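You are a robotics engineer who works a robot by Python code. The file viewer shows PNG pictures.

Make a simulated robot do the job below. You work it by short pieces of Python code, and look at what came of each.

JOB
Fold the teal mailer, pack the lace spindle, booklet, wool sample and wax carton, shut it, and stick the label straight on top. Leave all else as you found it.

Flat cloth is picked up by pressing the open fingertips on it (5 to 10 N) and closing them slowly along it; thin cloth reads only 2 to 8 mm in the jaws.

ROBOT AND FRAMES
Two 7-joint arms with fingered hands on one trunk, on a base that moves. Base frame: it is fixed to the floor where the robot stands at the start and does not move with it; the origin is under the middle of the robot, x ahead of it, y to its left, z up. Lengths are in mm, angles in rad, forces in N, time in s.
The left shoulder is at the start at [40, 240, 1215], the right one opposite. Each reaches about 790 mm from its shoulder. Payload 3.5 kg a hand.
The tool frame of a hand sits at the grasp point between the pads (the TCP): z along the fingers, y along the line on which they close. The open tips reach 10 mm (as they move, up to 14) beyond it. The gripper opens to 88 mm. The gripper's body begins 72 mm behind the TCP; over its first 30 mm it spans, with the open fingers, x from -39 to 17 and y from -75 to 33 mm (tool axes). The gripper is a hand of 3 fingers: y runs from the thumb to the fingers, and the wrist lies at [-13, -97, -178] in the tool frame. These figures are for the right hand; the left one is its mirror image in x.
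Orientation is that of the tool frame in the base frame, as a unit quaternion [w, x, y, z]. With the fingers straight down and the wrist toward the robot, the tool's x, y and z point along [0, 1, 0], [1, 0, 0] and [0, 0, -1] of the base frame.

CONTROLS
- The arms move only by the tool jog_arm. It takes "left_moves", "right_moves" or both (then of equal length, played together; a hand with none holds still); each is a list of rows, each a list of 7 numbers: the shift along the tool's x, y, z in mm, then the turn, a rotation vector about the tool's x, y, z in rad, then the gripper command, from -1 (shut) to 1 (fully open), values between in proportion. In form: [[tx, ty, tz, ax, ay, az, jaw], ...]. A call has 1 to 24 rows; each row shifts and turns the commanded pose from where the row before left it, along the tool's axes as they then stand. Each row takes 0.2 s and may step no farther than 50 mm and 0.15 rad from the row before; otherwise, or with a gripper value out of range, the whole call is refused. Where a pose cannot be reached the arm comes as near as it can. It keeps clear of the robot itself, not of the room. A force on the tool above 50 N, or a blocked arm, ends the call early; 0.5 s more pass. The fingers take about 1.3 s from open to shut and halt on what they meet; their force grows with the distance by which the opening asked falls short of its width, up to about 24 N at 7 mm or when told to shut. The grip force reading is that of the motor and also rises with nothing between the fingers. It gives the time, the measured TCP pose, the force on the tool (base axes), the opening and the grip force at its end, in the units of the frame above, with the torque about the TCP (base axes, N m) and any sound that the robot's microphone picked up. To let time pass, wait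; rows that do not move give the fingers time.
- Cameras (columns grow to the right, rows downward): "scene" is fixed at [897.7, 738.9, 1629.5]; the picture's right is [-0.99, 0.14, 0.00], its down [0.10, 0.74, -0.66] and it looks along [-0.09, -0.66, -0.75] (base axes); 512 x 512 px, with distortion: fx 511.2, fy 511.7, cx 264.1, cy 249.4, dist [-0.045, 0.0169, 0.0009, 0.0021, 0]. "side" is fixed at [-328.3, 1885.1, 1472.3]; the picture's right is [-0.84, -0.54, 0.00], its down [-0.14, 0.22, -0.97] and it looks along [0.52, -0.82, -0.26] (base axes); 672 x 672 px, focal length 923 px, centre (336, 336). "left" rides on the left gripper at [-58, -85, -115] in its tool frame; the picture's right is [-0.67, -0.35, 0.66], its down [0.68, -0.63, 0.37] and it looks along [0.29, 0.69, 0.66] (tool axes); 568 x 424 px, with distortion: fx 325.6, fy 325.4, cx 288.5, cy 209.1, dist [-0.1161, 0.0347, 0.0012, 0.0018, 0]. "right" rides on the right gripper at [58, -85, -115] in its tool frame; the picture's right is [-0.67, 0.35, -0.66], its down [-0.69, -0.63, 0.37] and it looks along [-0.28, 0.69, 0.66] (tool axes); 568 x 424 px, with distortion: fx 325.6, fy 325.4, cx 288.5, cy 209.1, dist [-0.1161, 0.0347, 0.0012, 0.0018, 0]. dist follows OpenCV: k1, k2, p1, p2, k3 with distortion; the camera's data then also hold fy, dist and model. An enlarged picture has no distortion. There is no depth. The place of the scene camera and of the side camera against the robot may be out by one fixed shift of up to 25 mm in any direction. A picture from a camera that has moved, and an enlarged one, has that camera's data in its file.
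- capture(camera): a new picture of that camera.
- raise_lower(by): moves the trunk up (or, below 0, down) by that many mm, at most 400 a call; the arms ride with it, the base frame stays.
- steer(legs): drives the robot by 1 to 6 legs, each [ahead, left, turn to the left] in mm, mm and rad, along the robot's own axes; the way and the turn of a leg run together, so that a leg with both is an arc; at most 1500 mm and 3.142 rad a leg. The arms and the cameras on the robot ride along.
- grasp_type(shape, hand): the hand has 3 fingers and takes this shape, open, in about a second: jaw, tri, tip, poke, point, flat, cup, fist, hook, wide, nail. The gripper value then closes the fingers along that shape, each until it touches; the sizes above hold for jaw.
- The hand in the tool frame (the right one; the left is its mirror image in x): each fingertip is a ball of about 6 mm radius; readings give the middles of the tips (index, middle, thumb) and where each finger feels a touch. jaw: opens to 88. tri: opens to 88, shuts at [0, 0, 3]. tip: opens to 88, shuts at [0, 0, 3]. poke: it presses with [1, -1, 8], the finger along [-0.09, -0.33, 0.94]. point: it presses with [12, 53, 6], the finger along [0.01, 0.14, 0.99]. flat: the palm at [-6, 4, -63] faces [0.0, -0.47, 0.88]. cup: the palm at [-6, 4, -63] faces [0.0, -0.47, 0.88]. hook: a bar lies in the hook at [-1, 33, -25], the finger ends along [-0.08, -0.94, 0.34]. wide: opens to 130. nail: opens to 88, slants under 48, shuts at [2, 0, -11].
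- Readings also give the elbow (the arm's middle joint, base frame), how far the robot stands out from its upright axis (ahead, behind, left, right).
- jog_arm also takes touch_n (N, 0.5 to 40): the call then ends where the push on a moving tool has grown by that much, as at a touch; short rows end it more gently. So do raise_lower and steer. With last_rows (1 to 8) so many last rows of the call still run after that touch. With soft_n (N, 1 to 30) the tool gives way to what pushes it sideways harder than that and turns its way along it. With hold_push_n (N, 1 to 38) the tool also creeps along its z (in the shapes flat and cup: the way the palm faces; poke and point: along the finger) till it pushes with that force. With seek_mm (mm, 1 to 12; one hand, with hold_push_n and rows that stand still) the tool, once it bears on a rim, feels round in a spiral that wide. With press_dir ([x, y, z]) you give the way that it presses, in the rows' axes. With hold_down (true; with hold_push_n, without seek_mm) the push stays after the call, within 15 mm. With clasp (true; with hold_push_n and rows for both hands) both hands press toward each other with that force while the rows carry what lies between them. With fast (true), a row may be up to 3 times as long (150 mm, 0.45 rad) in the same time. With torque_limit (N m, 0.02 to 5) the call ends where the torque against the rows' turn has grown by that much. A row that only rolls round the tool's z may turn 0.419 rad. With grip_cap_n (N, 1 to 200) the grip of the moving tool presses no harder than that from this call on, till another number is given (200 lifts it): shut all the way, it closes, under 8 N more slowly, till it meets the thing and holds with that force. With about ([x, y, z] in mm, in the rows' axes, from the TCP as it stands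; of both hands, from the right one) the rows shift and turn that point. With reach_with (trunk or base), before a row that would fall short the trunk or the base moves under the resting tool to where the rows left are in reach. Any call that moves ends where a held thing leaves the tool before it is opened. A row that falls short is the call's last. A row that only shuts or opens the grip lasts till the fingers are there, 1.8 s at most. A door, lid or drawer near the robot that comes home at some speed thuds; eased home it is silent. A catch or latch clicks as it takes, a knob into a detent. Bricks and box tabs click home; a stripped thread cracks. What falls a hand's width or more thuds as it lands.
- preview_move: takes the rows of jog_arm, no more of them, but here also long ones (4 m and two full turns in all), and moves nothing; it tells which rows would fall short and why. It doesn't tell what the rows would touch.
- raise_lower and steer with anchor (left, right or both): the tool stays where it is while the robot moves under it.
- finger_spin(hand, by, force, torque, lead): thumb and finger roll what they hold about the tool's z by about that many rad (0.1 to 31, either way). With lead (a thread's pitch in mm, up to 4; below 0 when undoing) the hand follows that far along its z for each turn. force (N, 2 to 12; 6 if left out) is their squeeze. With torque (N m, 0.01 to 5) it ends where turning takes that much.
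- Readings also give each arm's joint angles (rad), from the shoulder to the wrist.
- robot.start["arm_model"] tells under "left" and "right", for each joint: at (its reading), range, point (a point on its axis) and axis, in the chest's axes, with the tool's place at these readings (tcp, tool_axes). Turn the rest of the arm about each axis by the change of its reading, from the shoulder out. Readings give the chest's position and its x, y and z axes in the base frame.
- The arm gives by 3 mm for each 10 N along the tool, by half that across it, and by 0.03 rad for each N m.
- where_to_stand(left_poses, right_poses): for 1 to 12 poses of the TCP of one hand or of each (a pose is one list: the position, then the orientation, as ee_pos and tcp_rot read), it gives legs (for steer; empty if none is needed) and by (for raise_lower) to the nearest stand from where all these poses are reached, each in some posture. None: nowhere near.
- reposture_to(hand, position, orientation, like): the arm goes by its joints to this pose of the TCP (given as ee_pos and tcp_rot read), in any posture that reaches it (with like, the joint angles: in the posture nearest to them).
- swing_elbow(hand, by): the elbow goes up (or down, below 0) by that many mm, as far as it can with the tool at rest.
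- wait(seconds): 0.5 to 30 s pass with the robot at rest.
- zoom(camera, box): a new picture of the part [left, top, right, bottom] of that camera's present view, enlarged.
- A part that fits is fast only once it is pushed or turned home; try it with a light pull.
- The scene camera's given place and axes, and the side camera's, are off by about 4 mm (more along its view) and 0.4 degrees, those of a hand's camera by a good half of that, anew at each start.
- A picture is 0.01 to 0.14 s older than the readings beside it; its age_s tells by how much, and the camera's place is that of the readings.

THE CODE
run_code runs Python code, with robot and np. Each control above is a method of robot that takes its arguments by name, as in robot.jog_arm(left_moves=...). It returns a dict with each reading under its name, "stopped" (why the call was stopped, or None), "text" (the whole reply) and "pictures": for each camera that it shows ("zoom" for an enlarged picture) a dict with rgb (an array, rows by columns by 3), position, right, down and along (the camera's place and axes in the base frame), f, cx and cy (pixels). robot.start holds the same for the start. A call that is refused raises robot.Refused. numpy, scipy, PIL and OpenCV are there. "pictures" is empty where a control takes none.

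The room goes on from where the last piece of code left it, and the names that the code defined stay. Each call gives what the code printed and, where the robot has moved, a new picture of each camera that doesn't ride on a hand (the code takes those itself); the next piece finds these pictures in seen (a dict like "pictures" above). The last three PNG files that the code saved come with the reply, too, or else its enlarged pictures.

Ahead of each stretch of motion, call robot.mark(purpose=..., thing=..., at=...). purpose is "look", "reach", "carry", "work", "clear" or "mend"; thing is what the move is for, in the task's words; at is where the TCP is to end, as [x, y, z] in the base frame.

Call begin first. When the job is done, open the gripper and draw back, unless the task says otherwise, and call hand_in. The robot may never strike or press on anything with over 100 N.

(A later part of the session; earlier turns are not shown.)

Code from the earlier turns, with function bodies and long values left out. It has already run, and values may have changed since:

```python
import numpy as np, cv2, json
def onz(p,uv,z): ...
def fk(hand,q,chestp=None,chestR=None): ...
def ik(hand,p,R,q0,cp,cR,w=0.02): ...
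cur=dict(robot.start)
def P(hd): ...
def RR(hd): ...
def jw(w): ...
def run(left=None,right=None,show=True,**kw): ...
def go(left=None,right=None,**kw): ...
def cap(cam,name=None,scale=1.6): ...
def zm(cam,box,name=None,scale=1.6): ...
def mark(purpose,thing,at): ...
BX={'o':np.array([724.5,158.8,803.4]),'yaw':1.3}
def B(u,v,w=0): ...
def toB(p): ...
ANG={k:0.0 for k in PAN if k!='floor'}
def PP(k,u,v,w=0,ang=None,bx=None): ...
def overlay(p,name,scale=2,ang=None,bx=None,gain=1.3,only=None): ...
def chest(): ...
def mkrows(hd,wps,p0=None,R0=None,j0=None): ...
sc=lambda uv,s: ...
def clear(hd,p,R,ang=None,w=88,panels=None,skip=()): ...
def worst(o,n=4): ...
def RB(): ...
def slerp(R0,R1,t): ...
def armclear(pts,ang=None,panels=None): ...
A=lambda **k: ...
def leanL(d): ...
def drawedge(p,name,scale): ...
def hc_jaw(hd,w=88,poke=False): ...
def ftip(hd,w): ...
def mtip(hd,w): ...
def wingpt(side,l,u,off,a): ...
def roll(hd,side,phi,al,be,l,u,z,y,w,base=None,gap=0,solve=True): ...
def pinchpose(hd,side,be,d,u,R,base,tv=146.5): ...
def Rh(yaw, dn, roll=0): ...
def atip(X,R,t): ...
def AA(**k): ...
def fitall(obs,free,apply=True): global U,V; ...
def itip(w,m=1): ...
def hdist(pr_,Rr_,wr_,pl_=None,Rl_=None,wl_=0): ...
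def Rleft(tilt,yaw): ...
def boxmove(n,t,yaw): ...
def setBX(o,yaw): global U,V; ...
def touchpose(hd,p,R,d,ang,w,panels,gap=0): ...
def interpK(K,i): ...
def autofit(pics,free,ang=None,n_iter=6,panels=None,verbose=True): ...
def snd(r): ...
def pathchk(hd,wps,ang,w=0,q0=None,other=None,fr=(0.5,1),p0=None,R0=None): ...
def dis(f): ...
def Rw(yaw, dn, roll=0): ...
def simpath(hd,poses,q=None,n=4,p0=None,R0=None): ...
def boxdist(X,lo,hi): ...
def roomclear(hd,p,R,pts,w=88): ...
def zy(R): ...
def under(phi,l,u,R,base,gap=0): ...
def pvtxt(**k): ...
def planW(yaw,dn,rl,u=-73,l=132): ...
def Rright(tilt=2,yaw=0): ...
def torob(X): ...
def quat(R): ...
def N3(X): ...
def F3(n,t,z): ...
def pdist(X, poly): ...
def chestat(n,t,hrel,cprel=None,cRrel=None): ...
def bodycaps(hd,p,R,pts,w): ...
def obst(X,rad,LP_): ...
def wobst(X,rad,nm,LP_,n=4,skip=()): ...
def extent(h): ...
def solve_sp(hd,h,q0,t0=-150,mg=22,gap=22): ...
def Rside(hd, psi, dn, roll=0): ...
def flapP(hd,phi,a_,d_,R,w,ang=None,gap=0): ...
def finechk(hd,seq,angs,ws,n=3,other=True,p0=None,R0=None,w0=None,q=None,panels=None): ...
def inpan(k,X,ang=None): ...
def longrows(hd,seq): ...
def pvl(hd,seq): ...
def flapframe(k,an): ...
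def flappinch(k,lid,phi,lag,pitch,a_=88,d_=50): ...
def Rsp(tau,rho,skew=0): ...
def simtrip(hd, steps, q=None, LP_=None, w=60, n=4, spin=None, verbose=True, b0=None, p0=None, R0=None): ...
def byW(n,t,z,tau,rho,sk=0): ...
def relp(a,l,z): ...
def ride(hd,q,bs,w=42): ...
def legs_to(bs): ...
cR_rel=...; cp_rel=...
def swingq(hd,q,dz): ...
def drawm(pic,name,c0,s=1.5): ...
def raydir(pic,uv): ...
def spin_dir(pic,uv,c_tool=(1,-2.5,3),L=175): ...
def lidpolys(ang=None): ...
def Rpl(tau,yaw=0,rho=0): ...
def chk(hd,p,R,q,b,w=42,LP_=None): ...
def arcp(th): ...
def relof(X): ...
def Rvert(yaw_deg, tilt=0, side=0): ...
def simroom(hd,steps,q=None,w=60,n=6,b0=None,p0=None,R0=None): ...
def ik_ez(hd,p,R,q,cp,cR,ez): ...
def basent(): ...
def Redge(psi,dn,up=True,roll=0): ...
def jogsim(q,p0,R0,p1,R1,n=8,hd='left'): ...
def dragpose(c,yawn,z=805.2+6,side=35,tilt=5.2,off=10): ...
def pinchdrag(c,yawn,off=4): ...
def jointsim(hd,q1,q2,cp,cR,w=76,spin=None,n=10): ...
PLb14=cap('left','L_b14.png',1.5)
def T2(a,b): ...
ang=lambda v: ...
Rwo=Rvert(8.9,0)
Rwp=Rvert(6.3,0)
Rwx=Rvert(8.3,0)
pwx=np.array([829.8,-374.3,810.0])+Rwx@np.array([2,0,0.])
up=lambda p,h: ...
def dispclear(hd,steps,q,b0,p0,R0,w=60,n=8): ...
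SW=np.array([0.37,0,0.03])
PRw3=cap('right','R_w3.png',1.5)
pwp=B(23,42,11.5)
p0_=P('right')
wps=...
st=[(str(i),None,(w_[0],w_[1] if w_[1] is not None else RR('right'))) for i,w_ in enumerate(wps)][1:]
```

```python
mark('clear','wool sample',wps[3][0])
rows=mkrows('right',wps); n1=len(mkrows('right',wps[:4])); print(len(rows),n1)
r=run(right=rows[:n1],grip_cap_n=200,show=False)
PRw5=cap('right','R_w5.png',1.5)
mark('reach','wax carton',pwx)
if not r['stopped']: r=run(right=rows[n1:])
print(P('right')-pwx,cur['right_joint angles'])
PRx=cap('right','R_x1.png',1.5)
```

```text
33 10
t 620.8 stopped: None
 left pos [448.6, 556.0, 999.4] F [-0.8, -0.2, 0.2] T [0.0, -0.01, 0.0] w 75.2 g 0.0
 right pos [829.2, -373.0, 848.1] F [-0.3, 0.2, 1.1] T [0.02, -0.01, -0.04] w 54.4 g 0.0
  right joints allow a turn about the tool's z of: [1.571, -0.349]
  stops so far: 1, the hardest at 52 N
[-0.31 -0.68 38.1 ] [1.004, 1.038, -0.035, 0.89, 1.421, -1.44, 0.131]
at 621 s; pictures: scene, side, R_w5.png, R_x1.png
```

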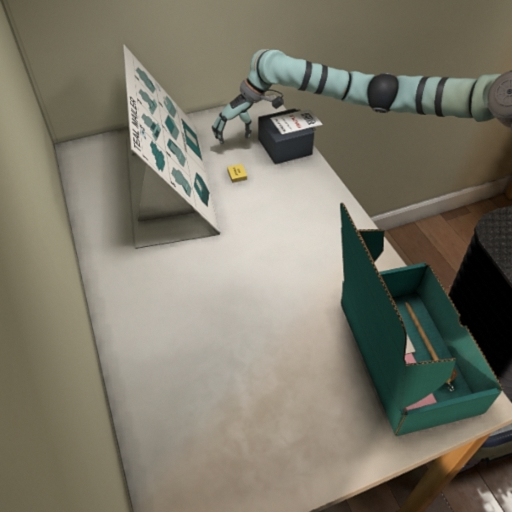

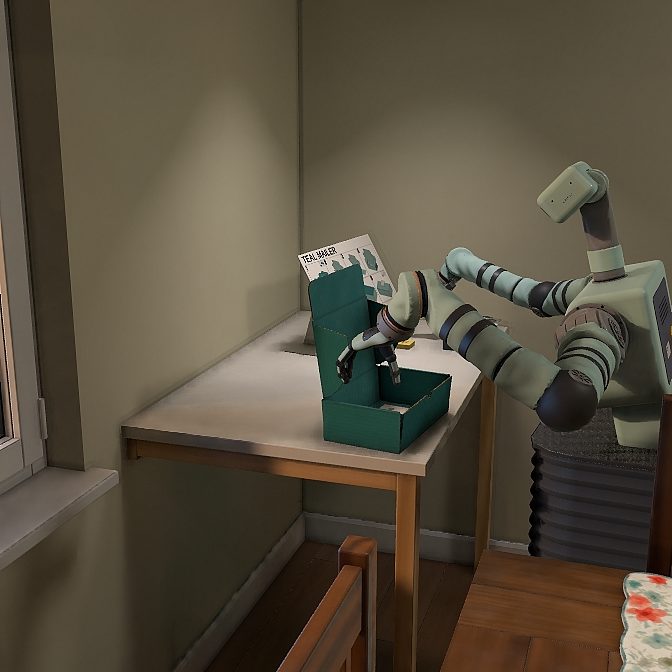

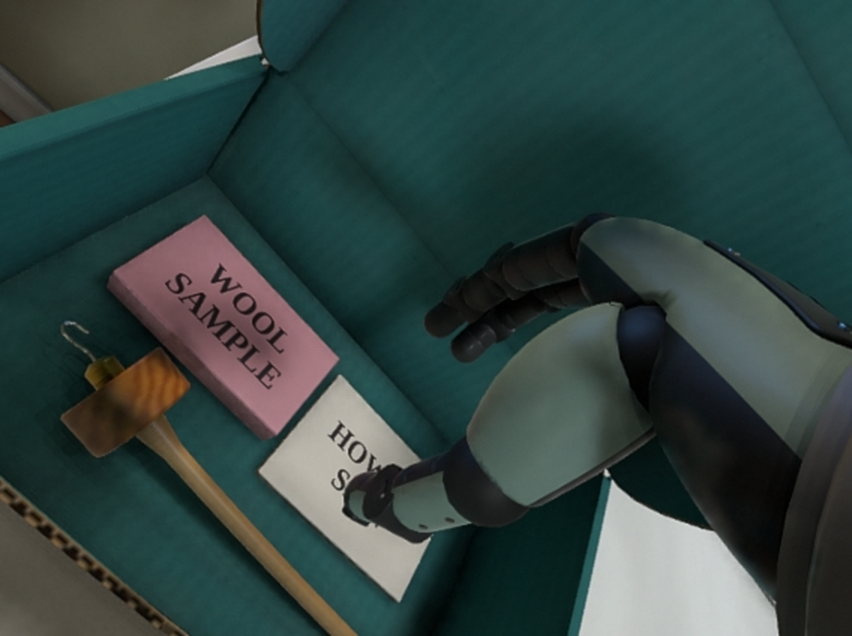

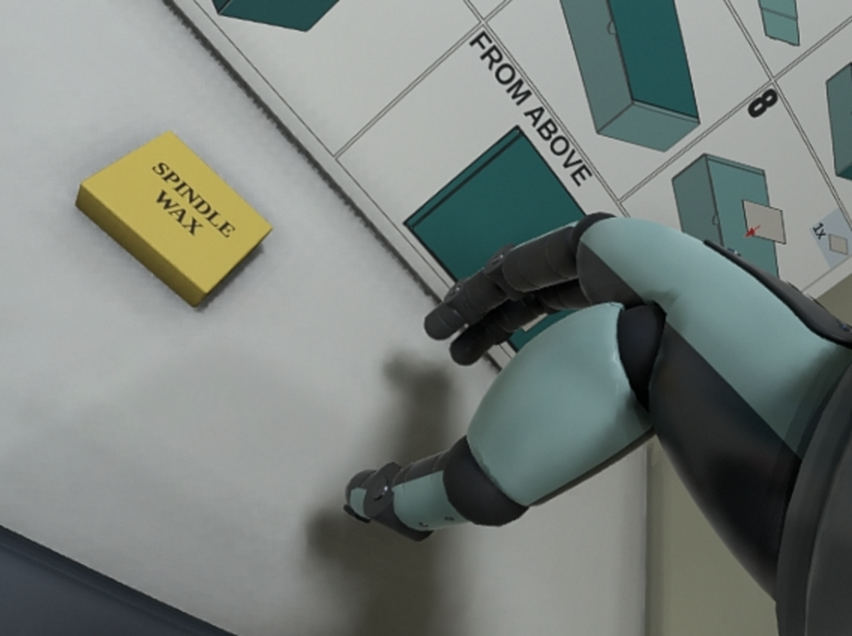

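```python
print(r['text'][-600:])
c3=[onz(PRx,sc(uv,1.5),813.7) for uv in ((170,131),(81,185),(208,292),(272,229))]
print(np.round(c3,1),np.mean(c3,0),ang(c3[0]-c3[1]),ang(c3[3]-c3[2]),ang(c3[1]-c3[2])-90,ang(c3[0]-c3[3])-90)
zA2=zm('scene',[215,95,335,215],'z1.png',1.8)
```

```text
t_grip_width: 54.4
right_finger_force: 0.0
right_shape: jaw
right_fingertips: [[4.9, 32.7, 2.7], [-10.3, 32.8, 3.2], [-0.3, -34.3, 3.3]]
right_joint angles: [1.004, 1.038, -0.035, 0.89, 1.421, -1.44, 0.131]
right_elbow: [451.0, -341.8, 971.3]
right joints allow a turn about the tool's z of: [1.571, -0.349]
trunk travel left (down, up): [-141.0, 314.0]
robot x, y, heading: [95.6, 66.1, 0.153]
stands out: [716.0, 243.0, 601.0, 609.0]
chest position: [146.9, 75.9, 1057.0]
chest axes: [[0.9553, 0.1442, -0.2582], [-0.1493, 0.9888, 0.0], [0.2553, 0.0386, 0.9661]]
stops so far: 1, the hardest at 52 N
[[ 852.8 -249.4  813.7]
 [ 813.  -256.7  813.7]
 [ 822.7 -305.6  813.7]
 [ 860.8 -299.   813.7]] [ 837.31 -277.7   813.7 ] 10.39534209089981 9.912667591667683 11.323936127213216 9.233948570200212
at 621 s; pictures: z1.png
```

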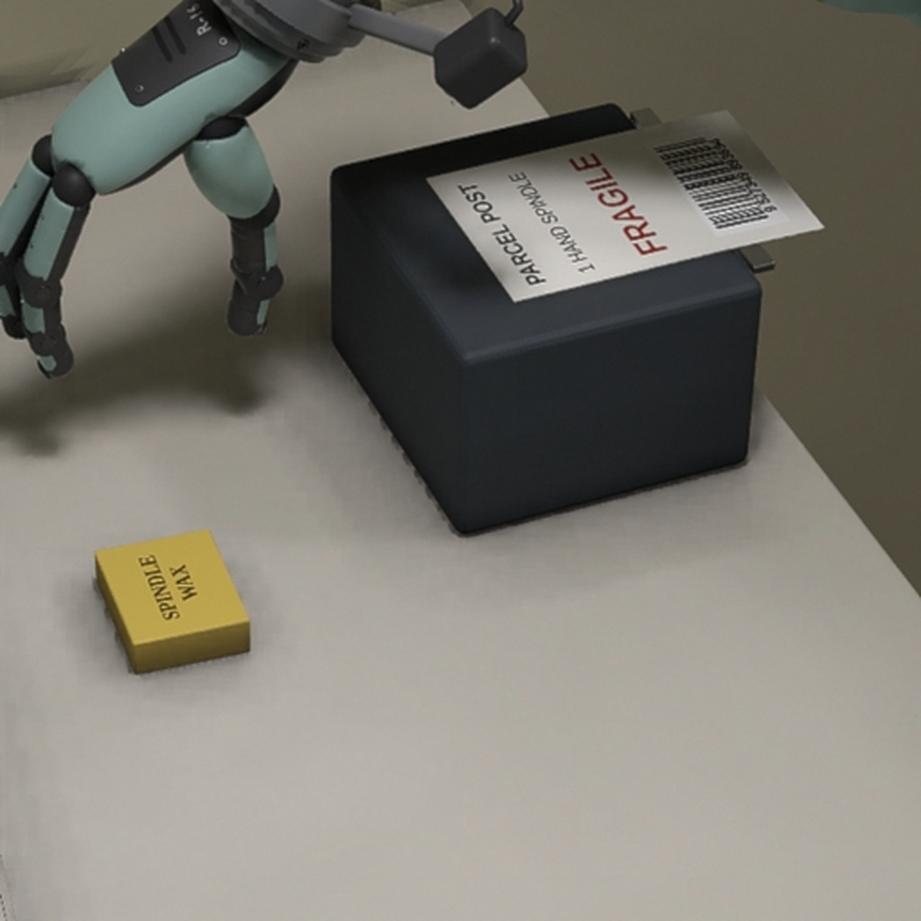

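```python
c4=[onz(zA2,sc(uv,1.8),813.7) for uv in ((95,549),(209,530),(249,622),(132,643))]; print(np.mean(c4,0))
xc=(np.mean(c3,0)*0.6+np.mean(c4,0)*0.4)
Rwx=Rvert(10.0,0); pwx=np.array([xc[0],xc[1],810.6])+Rwx@np.array([1,0.5,0.])
simtrip('right',[('a',None,(up(pwx,25),Rwx)),('X',None,(pwx,Rwx))],w=54,n=4)
mark('reach','wax carton',pwx)
r=go(right=[(up(pwx,24),Rwx,jw(54),25)])
PRx2=cap('right','R_x2.png',1.5); print(P('right')-pwx)
```

```text
[ 834.73 -280.56  813.7 ]
a e 0 [ 1.    0.94 -0.12  1.08  1.32 -1.45  0.36] tcp [ 739. -481.  836.] elb [ 368. -426.  946.] wr [ 641. -486. 1013.] | ('m3/card', 41.1) ('m1/wall', 364.4) ('m3/table', 26.1) ('sh/front', 347.0)
X e 0 [ 0.97  0.91 -0.13  1.06  1.29 -1.39  0.32] tcp [ 739. -481.  811.] elb [ 366. -422.  936.] wr [ 641. -486.  988.] | ('m2/card', 29.2) ('m1/wall', 364.4) ('m3/table', 1.1) ('sh/front', 347.1)
t 622.2 stopped: None
 left pos [448.4, 556.1, 999.4] F [-0.2, 0.3, -0.2] T [0.01, 0.0, 0.01] w 75.2 g 0.2
 right pos [835.3, -274.9, 832.2] F [-0.7, 0.0, 0.2] T [0.03, -0.03, -0.03] w 54.4 g 0.0
  right joints allow a turn about the tool's z of: [1.745, -0.698]
  stops so far: 1, the hardest at 52 N
[-1.3   2.87 21.6 ]
at 622 s; pictures: scene, side, R_x2.png
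```

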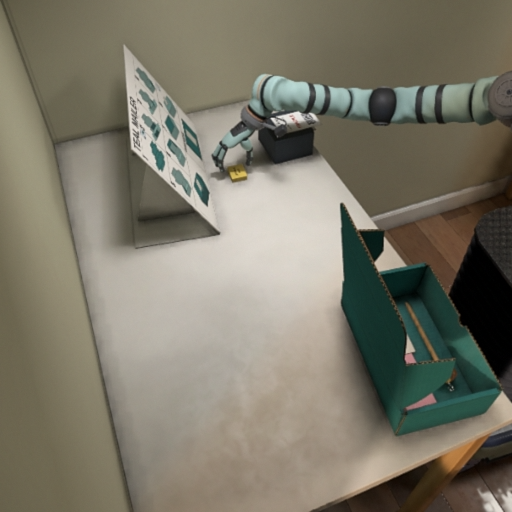

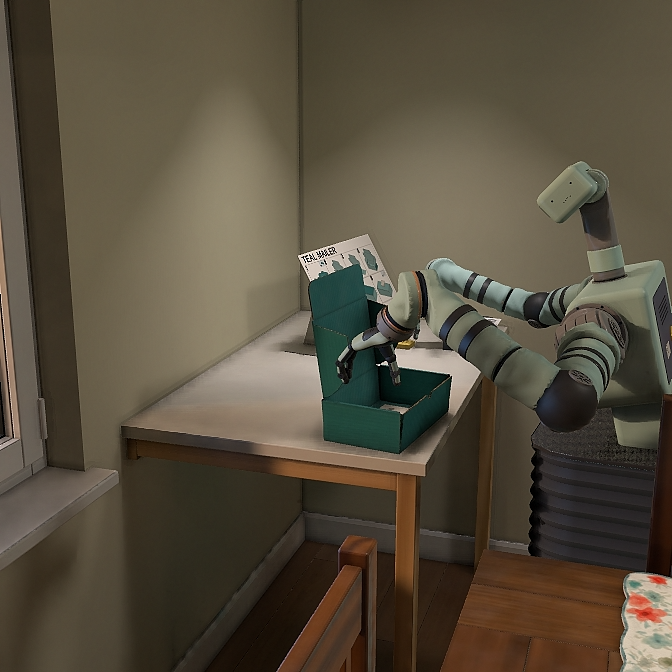

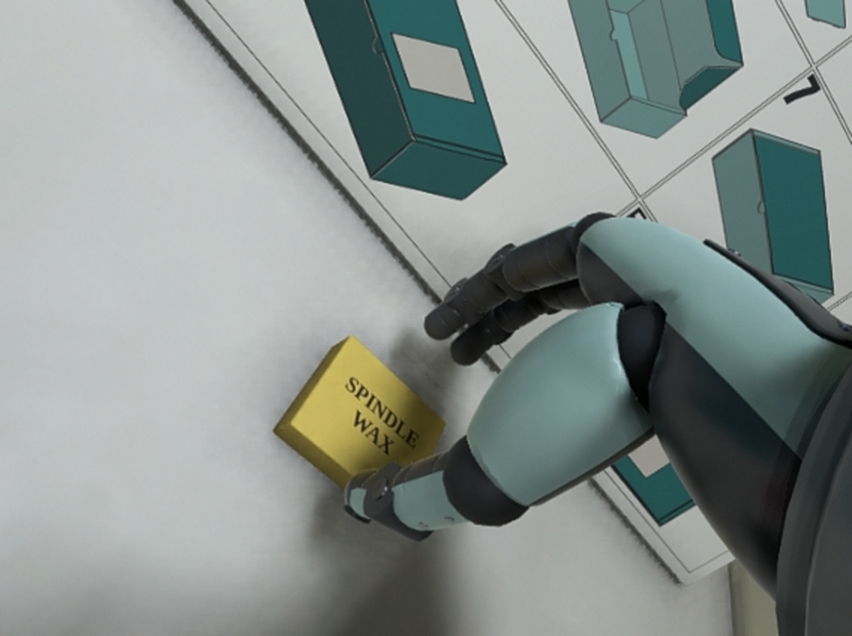

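```python
zc=zm('right',[190,0,400,157],'z2.png',1.5)
c3=[onz(PRx2,sc(uv,1.5),813.7) for uv in ((351,336),(287,421),(445,422))]; print((c3[1]+c3[2])/2, xc)
r=go(right=[(pwx,Rwx,jw(54),8)],show=False); print(P('right')-pwx,r['right_contact_force'])
r=run(right=[[0,0,0,0,0,0,-1.0]]*2,grip_cap_n=9)
print(cur['right_fingertips'])
PRx3=cap('right','R_x3.png',1.5)
```

```text
[ 834.87 -276.07  813.7 ] [ 836.28 -278.84  813.7 ]
[ 0.8  -2.73  1.8 ] [0.2, 0.6, -0.6]
t 624.7 stopped: None
 left pos [448.5, 556.2, 999.4] F [-0.6, -0.4, 0.4] T [0.01, 0.0, 0.0] w 75.2 g 0.1
 right pos [837.5, -280.2, 812.5] F [-1.7, 0.0, -0.6] T [0.01, 0.0, -0.03] w 35.6 g 8.9
  left_mean force: [0.11, -0.09, -0.2]
  right_mean force: [0.04, -0.04, 0.08]
  right_touch: [[4.4, 18.9, 3.3], [-9.5, 19.6, 3.2], [0.0, -20.4, 0.9]]
  right joints allow a turn about the tool's z of: [1.745, -0.698]
  stops so far: 1, the hardest at 52 N
[[4.8, 22.9, 3.2], [-9.0, 23.8, 2.8], [-0.1, -24.9, 2.4]]
at 625 s; pictures: scene, side, z2.png, R_x3.png
```

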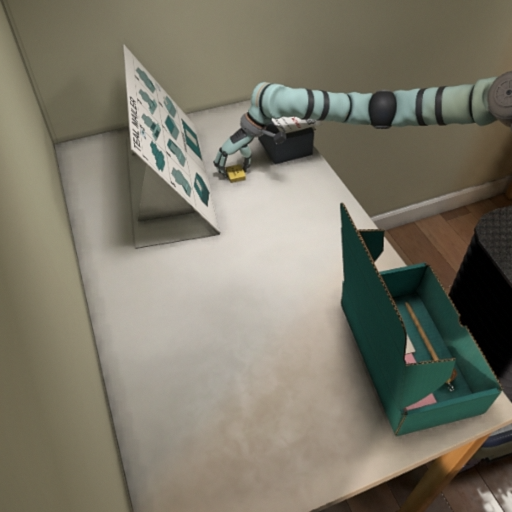

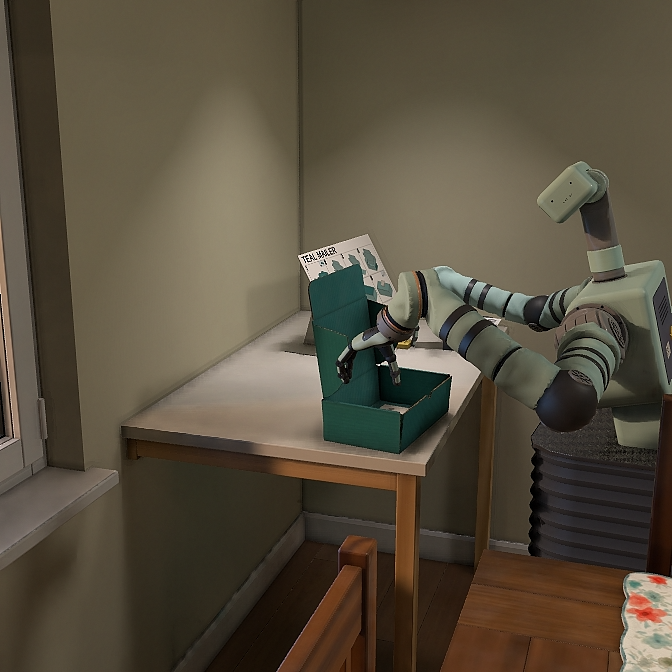

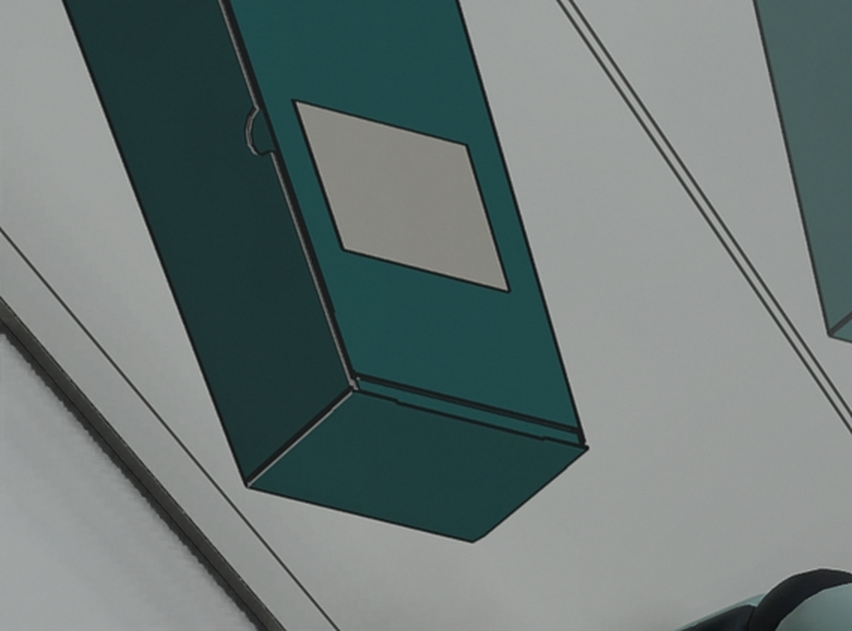

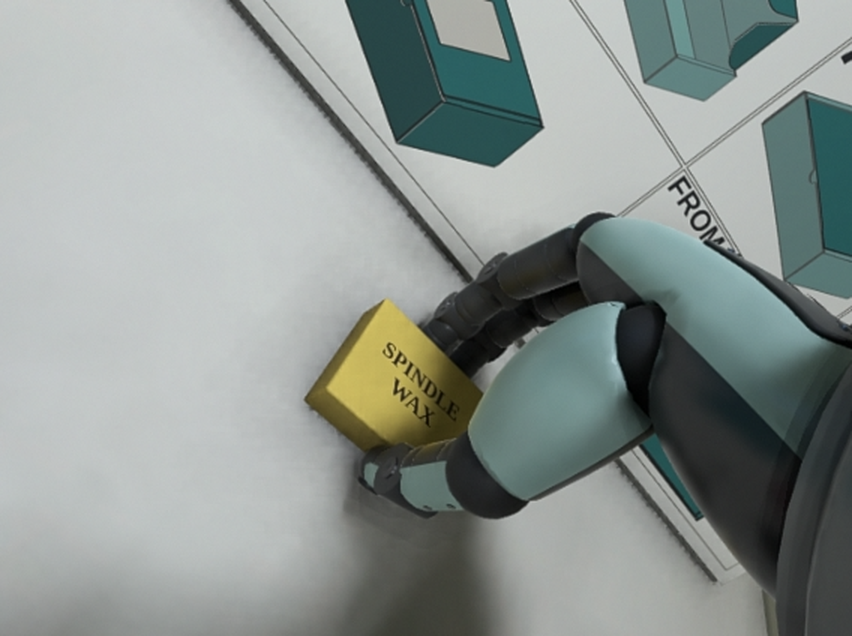

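```python
p0_=P('right'); pxp=B(15,-48,16.5)
wps=[(p0_+np.array([0,0,22.]),Rwx,-1,11),(F3(700,-400,900),Rvert(14,0),-1,30),(B(-42,-200,124),Rvert(22,0),-1,38),(B(-38,-85,122),Rvert(20,0),-1,30),(B(4,-50,85),Rvert(9,0),-1,24),(B(14,-48,45),Rwp,-1,20),(up(pxp,9),Rwp,-1,10)]
st=[(str(i),None,w_[:2]) for i,w_ in enumerate(wps)]
simtrip('right',st,w=42,n=6); dispclear('right',st,np.array(cur['right_joint angles']),basent(),P('right'),RR('right'),w=42)
```

```text
0 e 0 [ 1.    0.94 -0.13  1.07  1.33 -1.45  0.35] tcp [ 739. -484.  834.] elb [ 369. -426.  947.] wr [ 641. -488. 1012.] | ('m2/card', 34.9) ('m1/wall', 366.6) ('m3/table', 6.6) ('sh/front', 347.0)
1 e 0 [ 0.94  1.03 -0.14  1.53  1.49 -1.72  0.74] tcp [ 700. -400.  900.] elb [ 346. -446.  955.] wr [ 603. -412. 1078.] | ('m2/card', 56.9) ('m1/wall', 372.9) ('m3/table', 35.9) ('cam/flR', 304.8)
2 e 0 [ 1.42  0.83 -0.82  2.3   1.76 -2.25  2.11] tcp [555. -70. 927.] elb [ 445. -365. 1009.] wr [ 460.  -95. 1105.] | ('m2/card', 152.3) ('m1/wall', 428.5) ('m3/table', 95.1) ('i3/sR', 56.1)
3 e 0 [ 1.63  0.49 -1.    2.01  1.71 -2.31  2.29] tcp [574.  44. 925.] elb [ 491. -254. 1025.] wr [ 478.   22. 1103.] | ('elbow/card', 361.8) ('m1/wall', 529.7) ('m3/table', 115.9) ('m1/flR', 15.6)
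4 e 0 [ 1.62  0.33 -1.07  1.72  1.55 -2.27  2.33] tcp [620.  73. 888.] elb [ 492. -210. 1008.] wr [ 522.   70. 1066.] | ('elbow/card', 358.7) ('m1/wall', 486.0) ('m3/table', 78.9) ('p2/flR', 33.7)
5 e 0 [ 1.56  0.3  -1.11  1.66  1.42 -2.2   2.31] tcp [630.  74. 848.] elb [ 487. -205.  984.] wr [ 532.   75. 1026.] | ('elbow/card', 353.8) ('i1/wall', 476.2) ('m3/table', 38.9) ('m1/back', 23.1)
6 e 0 [ 1.52  0.29 -1.13  1.64  1.36 -2.15  2.28] tcp [631.  74. 829.] elb [ 484. -206.  972.] wr [ 533.   75. 1007.] | ('elbow/card', 351.7) ('i1/wall', 475.2) ('m3/table', 19.4) ('m1/back', 20.8)
dispenser [('wrist/0', 36.9), ('ring/0', 49.9), ('fore/0', 51.3)]
at 625 s; pictures: none, as the robot has not moved
```

```python
mark('carry','wax carton',pxp)
r=go(right=wps,show=False); print(toB(P('right')),r['stopped'],r['right_grip_width'])
if not r['stopped']:
    r=go(right=[(up(pxp,-4),Rwp,-1,3)],touch_n=2.0)
    print(toB(P('right')))
PRx4=cap('right','R_x4.png',1.5)
```

```text
[ 15.05 -49.37  24.2 ] None 34.5
t 633.3 stopped: stopped in row 4 (right hand): the force on the tool changed by as much as was asked; the commanded pose now lies on the row's line, as far along as the tool got
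 left pos [448.2, 556.4, 998.1] F [0.7, -0.5, -0.4] T [0.04, 0.02, -0.01] w 75.2 g 0.0
 right pos [591.5, 232.2, 818.7] F [-0.2, 0.3, -0.4] T [0.01, 0.0, 0.0] w 34.4 g 8.7
  right_touch: [[4.1, 19.9, 3.3], [-8.8, 18.7, 2.8], [0.8, -20.7, 3.4]]
  right joints allow a turn about the tool's z of: [0.524, -2.967]
  stops so far: 1, the hardest at 52 N
  stopped in row 4 (right hand): the force on the tool changed by as much as was asked; the commanded pose now lies on the row's line, as far along as the tool got
[ 14.84 -47.02  15.3 ]
at 633 s; pictures: scene, side, R_x4.png
```

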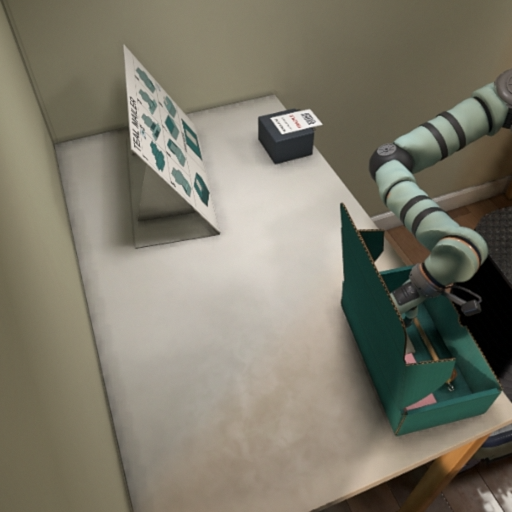

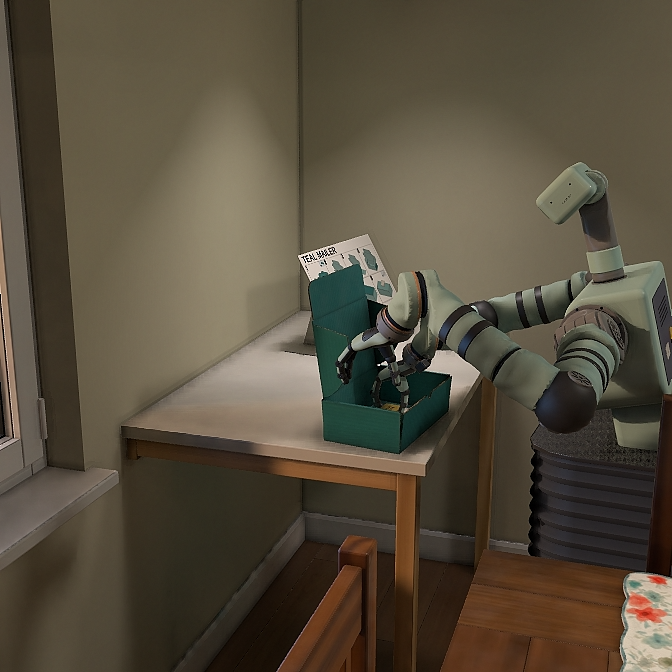

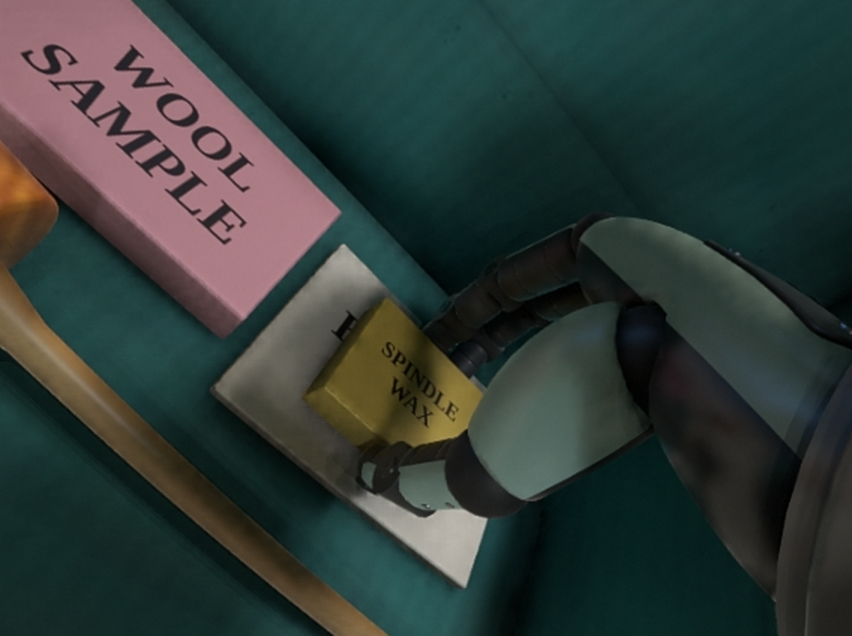

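```python
Sc=cap('scene'); zs=zm('scene',[322,195,512,440],'z2.png',1.7); overlay(PRw5,'ov1.png',1.5); overlay(PLb14,'ov2.png',1.5)
```

```text
at 633 s; pictures: z2.png, ov1.png, ov2.png
```

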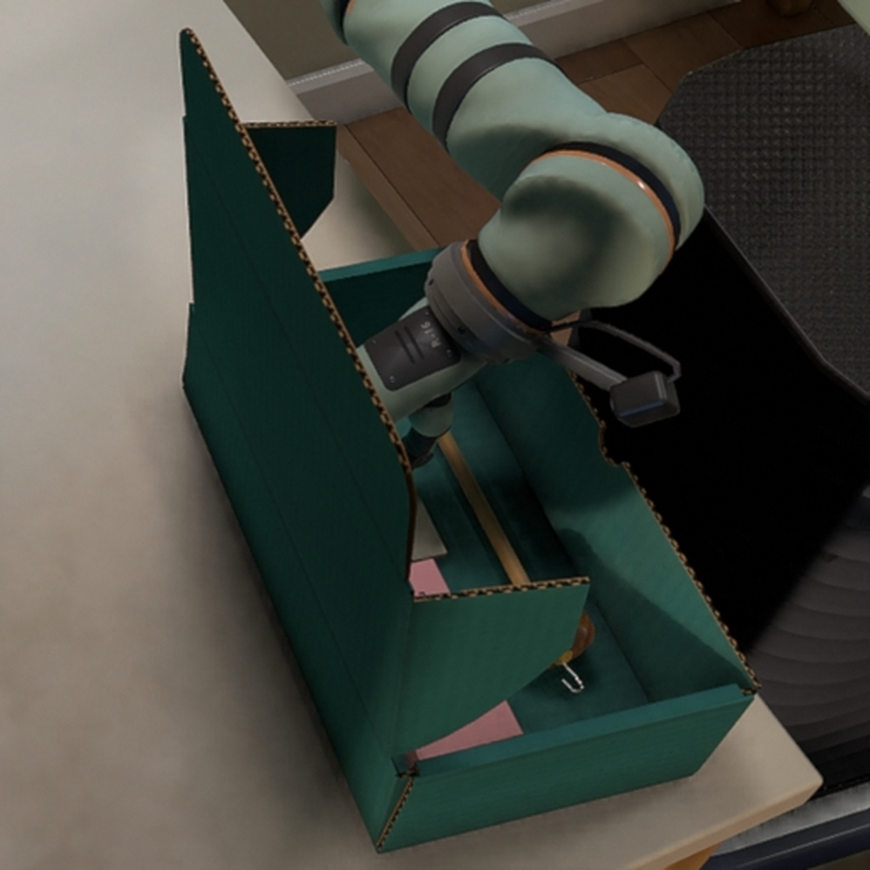

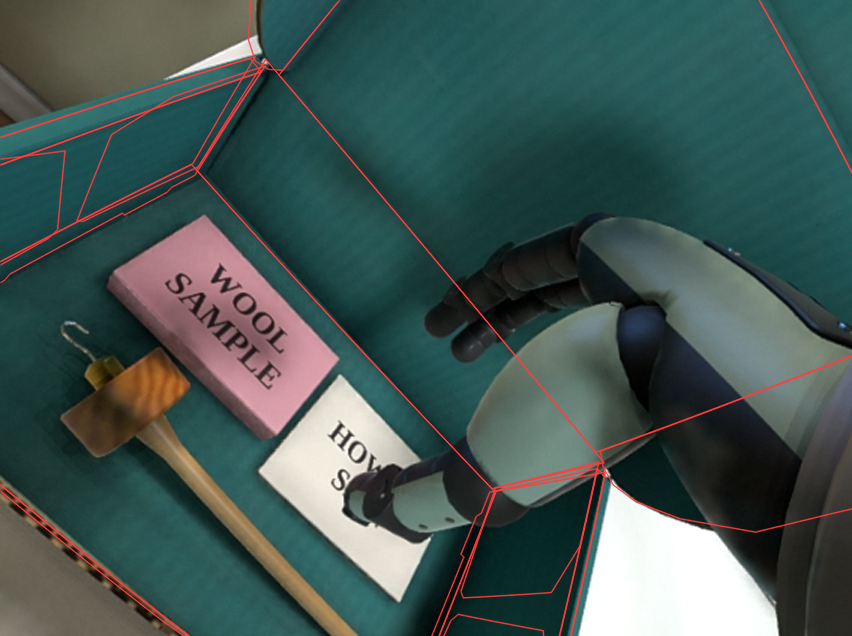

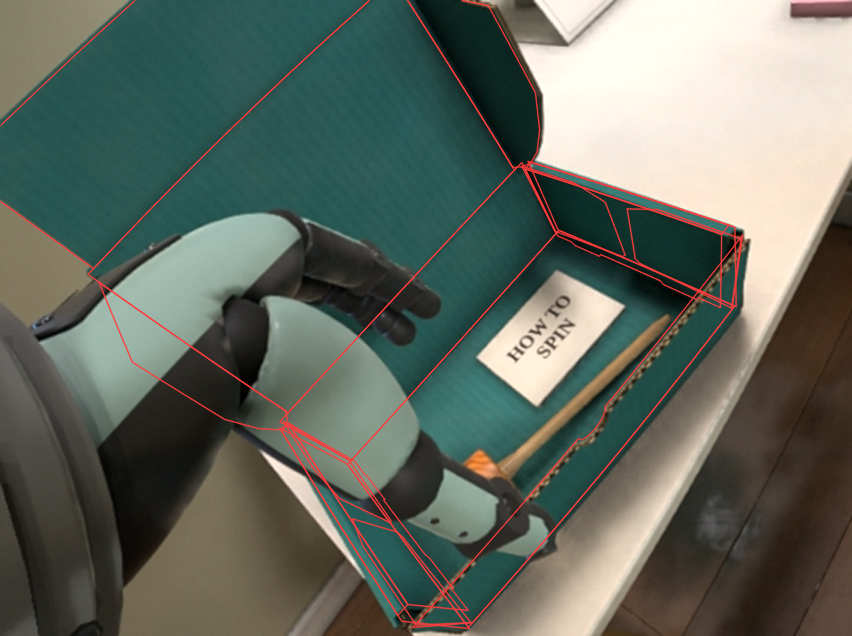

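```python
s=1.7
obs=[(zs,sc((413,598),s),'lid',(320,128,-3)),(zs,sc((587,580),s),'flL',(292,201,-1.5)),(zs,sc((185,118),s),'lid',(325,-127,-3)),(zs,sc((335,124),s),'flR',(292,-201,-1.5)),
(zs,sc((190,304),s),'back',(165,-136,-3)),(zs,sc((184,385),s),'floor',(84,-138.5,-3)),(zs,sc((380,851),s),'floor',(84,140.5,-3)),(zs,sc((693,775),s),'floor',(-82.5,140.5,-3)),(zs,sc((758,688),s),'front',(-164,136,-1.5)),
(PLb14,sc((747,241),1.5),'front',(-164,-136,-1.5)),(PLb14,sc((412,629),1.5),'front',(-164,136,-1.5)),(PLb14,sc((88,275),1.5),'lid',(325,127,-1.5)),(PLb14,sc((496,6),1.5),'flR',(292,-201,-1.5)),
(PRw5,sc((209,176),1.5),'floor',(80,129.5,0))]
fitall(obs,['x','y','yaw','back','lid','front','flL','flR'])
overlay(zs,'ov1.png',1.7)
Sd=cap('side'); z3=zm('side',[290,255,490,455],None); overlay(z3,'ov2.png',1.3)
```

```text
{'x': np.float64(-3.2), 'y': np.float64(-1.2), 'yaw': np.float64(-1.0), 'back': np.float64(-1.8), 'lid': np.float64(2.9), 'front': np.float64(1.1), 'flL': np.float64(-0.3), 'flR': np.float64(0.8)}
fit [567.7 275.8 803.4] 6.18 nt [619.1 122.7] {'front': 86.3, 'back': 84.2, 'lid': -3.1, 'efL': 90.0, 'ebL': 90.0, 'flL': 88.6, 'sL': 90.0, 'tL': 90.0, 'iL': 90.0, 'efR': 90.0, 'ebR': 90.0, 'flR': 91.8, 'sR': 90.0, 'tR': 90.0, 'iR': 90.0} res [1.2 1.3 0.7 1.4 1.1 2.1 3.1 1.7 0.7 1.8 0.8 2.6 0.7 4. ]
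at 633 s; pictures: ov1.png, ov2.png
```

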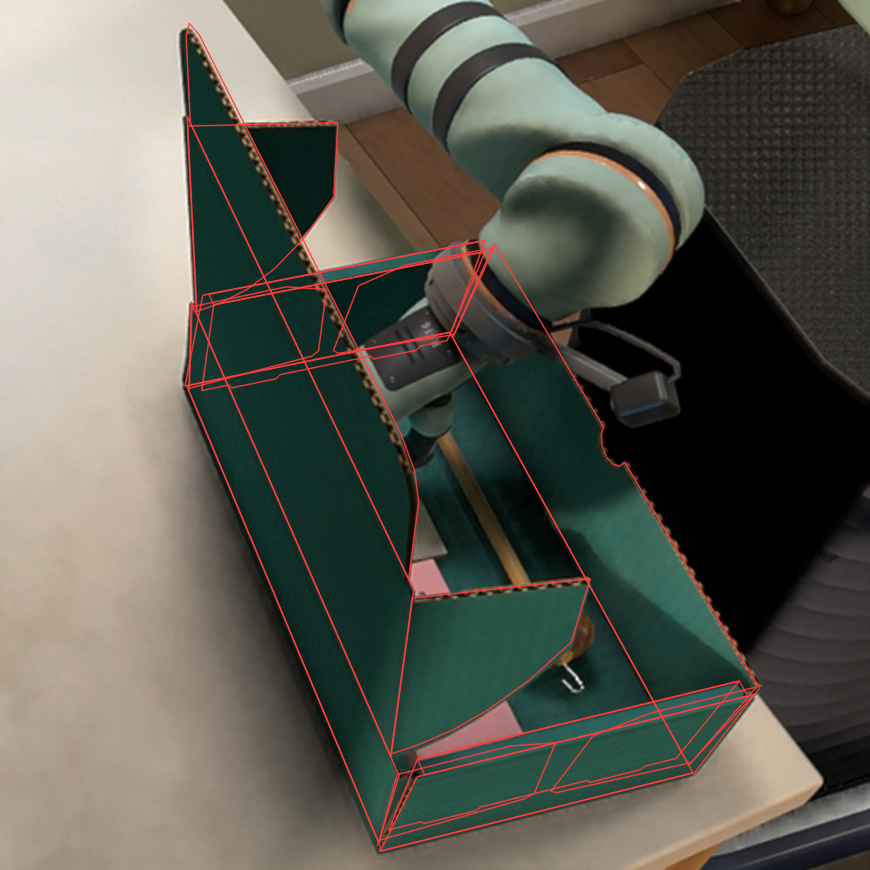

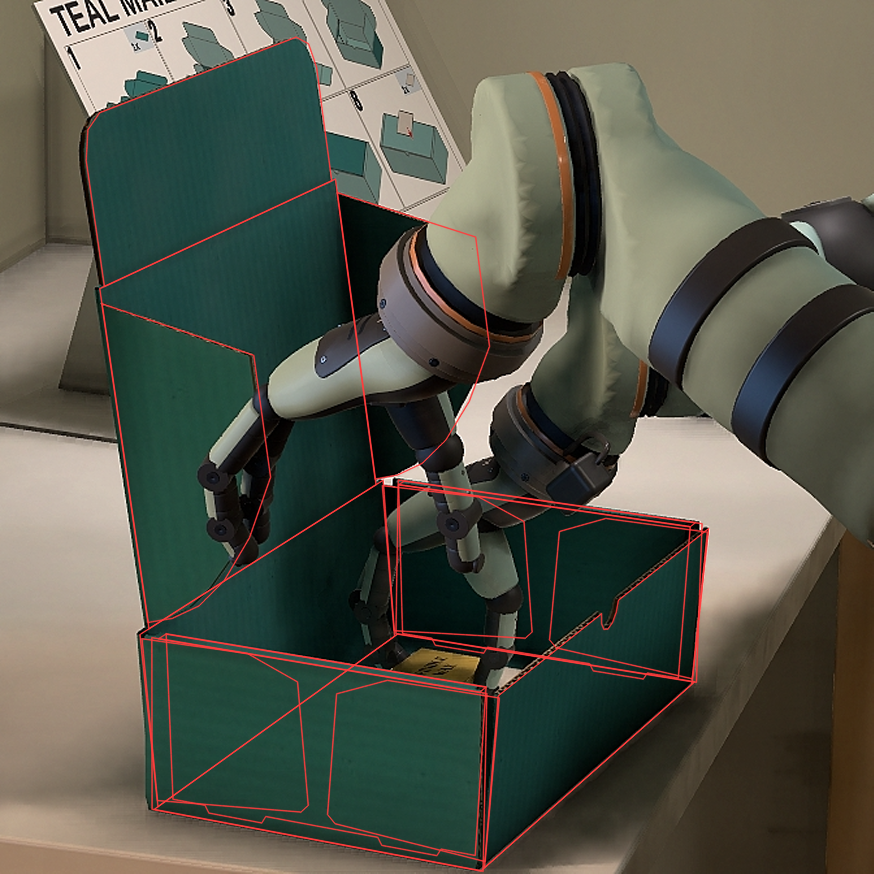

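```python
def AT(th,ph): return A(lid=180-th-ANG['back'],tuck=ph)
TH0=180-ANG['back']-ANG['lid']; print('theta now',TH0)
def Rpit(pitch,yaw=0,side=0): return Rvert(BX['yaw']+yaw,90-pitch,side)
def tpinch(th,ph,al,v=75,b=38):
    R=Rpit(th-ph-al); c=PP('tuck',325+b,v,-1.5,ang=AT(th,ph))
    return c-R@np.array([-1,0,3.]),R
FI=np.array([-5,46,3.])   # left index tip at opening 80
def brace(gap=1,v=108,w=45,sig=55,psi=-26):
    R=Rvert(BX['yaw']+psi,0,sig); c=PP('back',81.5+w,v,-3-6-gap)
    return c-R@FI,R
pB,RBr=brace(); print('brace',toB(pB),[toB(pB+RBr@np.array(t)).round(1) for t in ([-5,46,3],[9,46,3],[0,-46,2])])
qL=np.array(cur['left_joint angles']); print(qL,toB(P('left')))
seqL=[(brace(gap=25,v=175,w=75)),brace(gap=12,v=112,w=47),(pB,RBr)]
qLb=finechk('left',seqL,[ANG]*3,[80]*3,n=5,other=False)
simroom('left',[(str(i),None,s_) for i,s_ in enumerate(seqL)],w=80)
cp,cR=chest(); _,_,ptsL=fk('left',qLb,cp,cR); print('elbow',N3(ptsL[3]).round())
```

```text
theta now 98.88935637847807
brace [ 55.46 132.95  40.05] [array([ 94.5, 108. ,  42.4]), array([ 98. , 115.2,  31. ]), array([ 13.4, 151.6,  38.9])]
[-0.29  1.46  1.    2.05  2.13 -1.58  1.  ] [-88.58 291.87 194.7 ]
[ 82. 200.  67.] e 0.0 [ 0.95  0.96 -0.17  0.95  2.58 -1.88  0.38] [('i3/back', 43.9), ('i3/ebL', 44.9), ('i3/sL', 46.2)] [('wrist/tL', 151.8)] 
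[ 67. 137.  41.] e 0.0 [ 0.8   0.9  -0.15  1.24  2.43 -1.66  0.41] [('t3/sL', 10.3), ('i3/back', 11.5), ('t3/ebL', 14.3)] [('wrist/tL', 84.5)] 
[ 55. 133.  40.] e 0.0 [ 0.76  0.91 -0.14  1.31  2.42 -1.63  0.43] [('i3/back', 0.5), ('m3/back', 5.7), ('t3/sL', 6.3)] [('wrist/tL', 80.4)] 
room [('upper/chair', 62.1), ('elbow/din', 118.0), ('elbow/chair', 119.0)]
elbow [418. 463. 897.]
at 633 s; pictures: none, as the robot has not moved
```

```python
print(robot.start['chest position'],robot.start['chest axes'],robot.start['trunk travel left (down, up)'],cp_rel,cR_rel.round(3))
def chest_h(b,dz):
    f=np.clip(dz/150.,0,1); c0=np.array(robot.start['chest position'],float); R0=np.array(robot.start['chest axes'],float).T
    cp_=cp_rel+(c0-cp_rel)*f; cp_[2]=cp_rel[2]+dz
    return chestat(*b,cprel=cp_,cRrel=slerp(cR_rel,R0,f))
def braceR(gap=1,v=-108,w=45,sig=55,psi=26):
    R=Rvert(BX['yaw']+psi,0,-sig); c=PP('back',81.5+w,v,-3-6-gap)
    return c-R@np.array([5,46,3.]),R
def tpinch(th,ph,al,v=-80,b=38):
    R=Rpit(th-ph-al); c=PP('tuck',325+b,v,-1.5,ang=AT(th,ph))
    return c-R@np.array([1,0,3.]),R
THB=np.array([0,-50,1.5])
def tpush(th,ph,pitch,v=-85,b=58,gap=0,yaw=0):
    R=Rpit(pitch,yaw); c=PP('tuck',325+b,v,-3-5.7-gap,ang=AT(th,ph))
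    return c-R@THB,R
def simseq(hd,items,q,cp,cR,p0,R0,n=3,other=None,panels=None,w0=None):
    a0=items[0][2]; w0=items[0][3] if w0 is None else w0
    for name,(p1,R1),a1,w1 in items:
        mc={};ma={};mh={};em=0
        for t in np.linspace(0,1,n+1)[1:]:
            p=p0+(p1-p0)*t; R=slerp(R0,R1,t); w=w0+(w1-w0)*t; an={k:a0[k]+(a1[k]-a0[k])*t for k in a1}
            q,e1,e2,pts=ik(hd,p,R,q,cp,cR); em=max(em,e1)
            H={} if other is None else (hdist(other[0],other[1],other[2],p,R,w) if hd=='left' else hdist(p,R,w,other[0],other[1],other[2]))
            for src,dst in ((clear(hd,p,R,an,w=w,panels=panels or ['lid','tuck','flL','flR','back','front','sL','sR']),mc),(armclear(pts,an),ma),(H,mh)):
                for k,v in src.items(): dst[k]=min(dst.get(k,1e9),v)
        print(name,toB(p1).round(0),'e',round(em),q.round(2),'el',N3(pts[3]).round(),'d',round(np.linalg.norm(pts[5]-pts[1])),worst(mc,2),worst(ma,1),worst(mh,1) if mh else '')
        p0,R0,w0,a0=p1,R1,w1,a1
    return q,p0,R0
dzT=110
cp,cR=chest_h(basent(),dzT)
pR=up(P('right'),dzT); pL=up(P('left'),dzT)
qR,_,_,_=ik('right',pR,RR('right'),np.array(cur['right_joint angles']),cp,cR); qL,_,_,_=ik('left',pL,RR('left'),np.array(cur['left_joint angles']),cp,cR)
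itR=[('o1',(B(-44,-85,125),Rvert(22,0)),ANG,46),('o2',(B(-44,-190,122),Rvert(24,0,-10)),ANG,60),('b1',braceR(25,-175,75),ANG,80),('b2',braceR(12,-112,47),ANG,80),('b3',braceR(),ANG,80)]
qRb,pRb,RRb=simseq('right',itR,qR,cp,cR,pR,RR('right'))
pa,Ra=tpinch(TH0,0,20)
itL=[('pre0',(B(-20,150,350),Rpit(78,-8,8)),ANG,60),('pre',(tpinch(TH0,0,20,b=100)[0],Ra),ANG,44),('in',(pa,Ra),ANG,44),('pinch',(pa,Ra),ANG,4)]
for th,ph,al in ((95,3,42),(93,20,40),(93,45,30),(93,70,14),(93,90,-5),(93,105,-19)): itL.append(('c%d'%ph,tpinch(th,ph,al),AT(th,ph),5))
qL2,p_,R_=simseq('left',itL,qL,cp,cR,pL,RR('left'),other=(pRb,RRb,80))
```

```text
[-5.8, -0.7, 1215.8] [[0.9973, 0.0, -0.0741], [0.0, 1.0, 0.0005], [0.0741, -0.0005, 0.9973]] [-292.0, 163.0] [  48.8     0.48 1056.2 ] [[ 0.97 -0.    0.26]
 [ 0.    1.    0.  ]
 [-0.26 -0.    0.97]]
o1 [-44. -85. 125.] e 0 [ 1.31  0.43 -1.18  1.88  1.25 -1.92  1.99] el [ 432. -264. 1080.] d 393 [('p2/flR', 35.7), ('t3/front', 37.2)] [('wrist/flR', 68.9)] 
o2 [ -44. -190.  122.] e 0 [ 1.07  0.84 -1.02  2.15  1.17 -1.57  1.73] el [ 366. -387. 1069.] d 329 [('m1/flR', 18.2), ('m2/flR', 19.2)] [('wrist/flR', 95.4)] 
b1 [  82. -200.   67.] e 0 [ 0.82  0.53 -0.52  1.15  2.01 -1.09  0.31] el [ 346. -331.  979.] d 524 [('i3/sR', 29.6), ('i3/back', 34.3)] [('wrist/flR', 120.8)] 
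b2 [  67. -137.   41.] e 0 [ 0.82  0.41 -0.58  1.13  1.87 -0.96  0.32] el [ 350. -296.  964.] d 526 [('t3/sR', 10.3), ('i3/back', 11.5)] [('wrist/sR', 84.5)] 
b3 [  55. -133.   40.] e 0 [ 0.79  0.42 -0.6   1.2   1.84 -0.93  0.36] el [ 343. -301.  960.] d 518 [('i3/back', 0.5), ('m3/back', 5.7)] [('wrist/sR', 80.4)] 
pre0 [-20. 150. 350.] e 0 [-0.33  2.15  0.64  1.99  1.96 -0.73  0.83] el [ 272.  512. 1323.] d 369 [('m3/tuck', 115.1), ('i3/tuck', 115.5)] [('wrist/tuck', 238.1)] [('cam/i3', 389.3)]
pre [129. -81. 341.] e 99 [-1.13  2.55  1.5   1.83  1.31 -0.84  1.55] el [ 388.  432. 1299.] d 404 [('t3/tuck', 23.3), ('m3/tuck', 27.8)] [('wrist/tuck', 160.0)] [('cam/t3', 220.7)]
in [120. -81. 280.] e 104 [-1.13  2.55  1.38  1.9   1.17 -0.77  1.67] el [ 389.  433. 1296.] d 389 [('i1/tuck', 15.1), ('i2/tuck', 16.4)] [('wrist/tuck', 142.5)] [('cam/t3', 178.0)]
pinch [120. -81. 280.] e 104 [-1.13  2.55  1.38  1.9   1.17 -0.77  1.67] el [ 389.  433. 1296.] d 389 [('i3/tuck', -0.0), ('m3/tuck', 0.0)] [('wrist/tuck', 142.5)] [('cam/t3', 181.3)]
c3 [103. -81. 281.] e 97 [-1.13  2.55  1.29  2.05  0.52 -0.91  2.19] el [ 390.  434. 1294.] d 354 [('i2/tuck', -6.6), ('m2/tuck', -4.7)] [('wrist/tuck', 136.4)] [('cam/cam', 135.1)]
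c20 [ 85. -81. 279.] e 89 [-1.13  2.55  1.2   2.14  0.23 -1.11  2.45] el [ 390.  435. 1291.] d 332 [('i2/tuck', -6.4), ('m2/tuck', -4.4)] [('wrist/tuck', 122.2)] [('cam/cam', 108.1)]
c45 [ 70. -81. 271.] e 97 [-1.13  2.55  1.1   2.2   0.02 -1.28  2.62] el [ 390.  437. 1289.] d 317 [('i2/tuck', -3.2), ('m2/tuck', -1.2)] [('wrist/tuck', 109.5)] [('cam/cam', 85.4)]
c70 [ 60. -81. 257.] e 107 [-1.13  2.55  1.02  2.23 -0.1  -1.39  2.7 ] el [ 390.  438. 1287.] d 311 [('i3/tuck', 0.2), ('m3/tuck', 0.3)] [('wrist/tuck', 104.5)] [('cam/cam', 74.1)]
c90 [ 57. -81. 244.] e 112 [-1.13  2.55  1.    2.24 -0.13 -1.39  2.72] el [ 390.  439. 1286.] d 309 [('i3/tuck', 0.9), ('m3/tuck', 0.9)] [('wrist/tuck', 104.9)] [('cam/cam', 71.7)]
c105 [ 58. -81. 234.] e 117 [-1.13  2.55  0.97  2.23 -0.15 -1.39  2.73] el [ 390.  439. 1286.] d 310 [('i3/tuck', 0.5), ('m3/tuck', 0.5)] [('wrist/tuck', 112.1)] [('cam/cam', 68.7)]
at 633 s; pictures: none, as the robot has not moved
```

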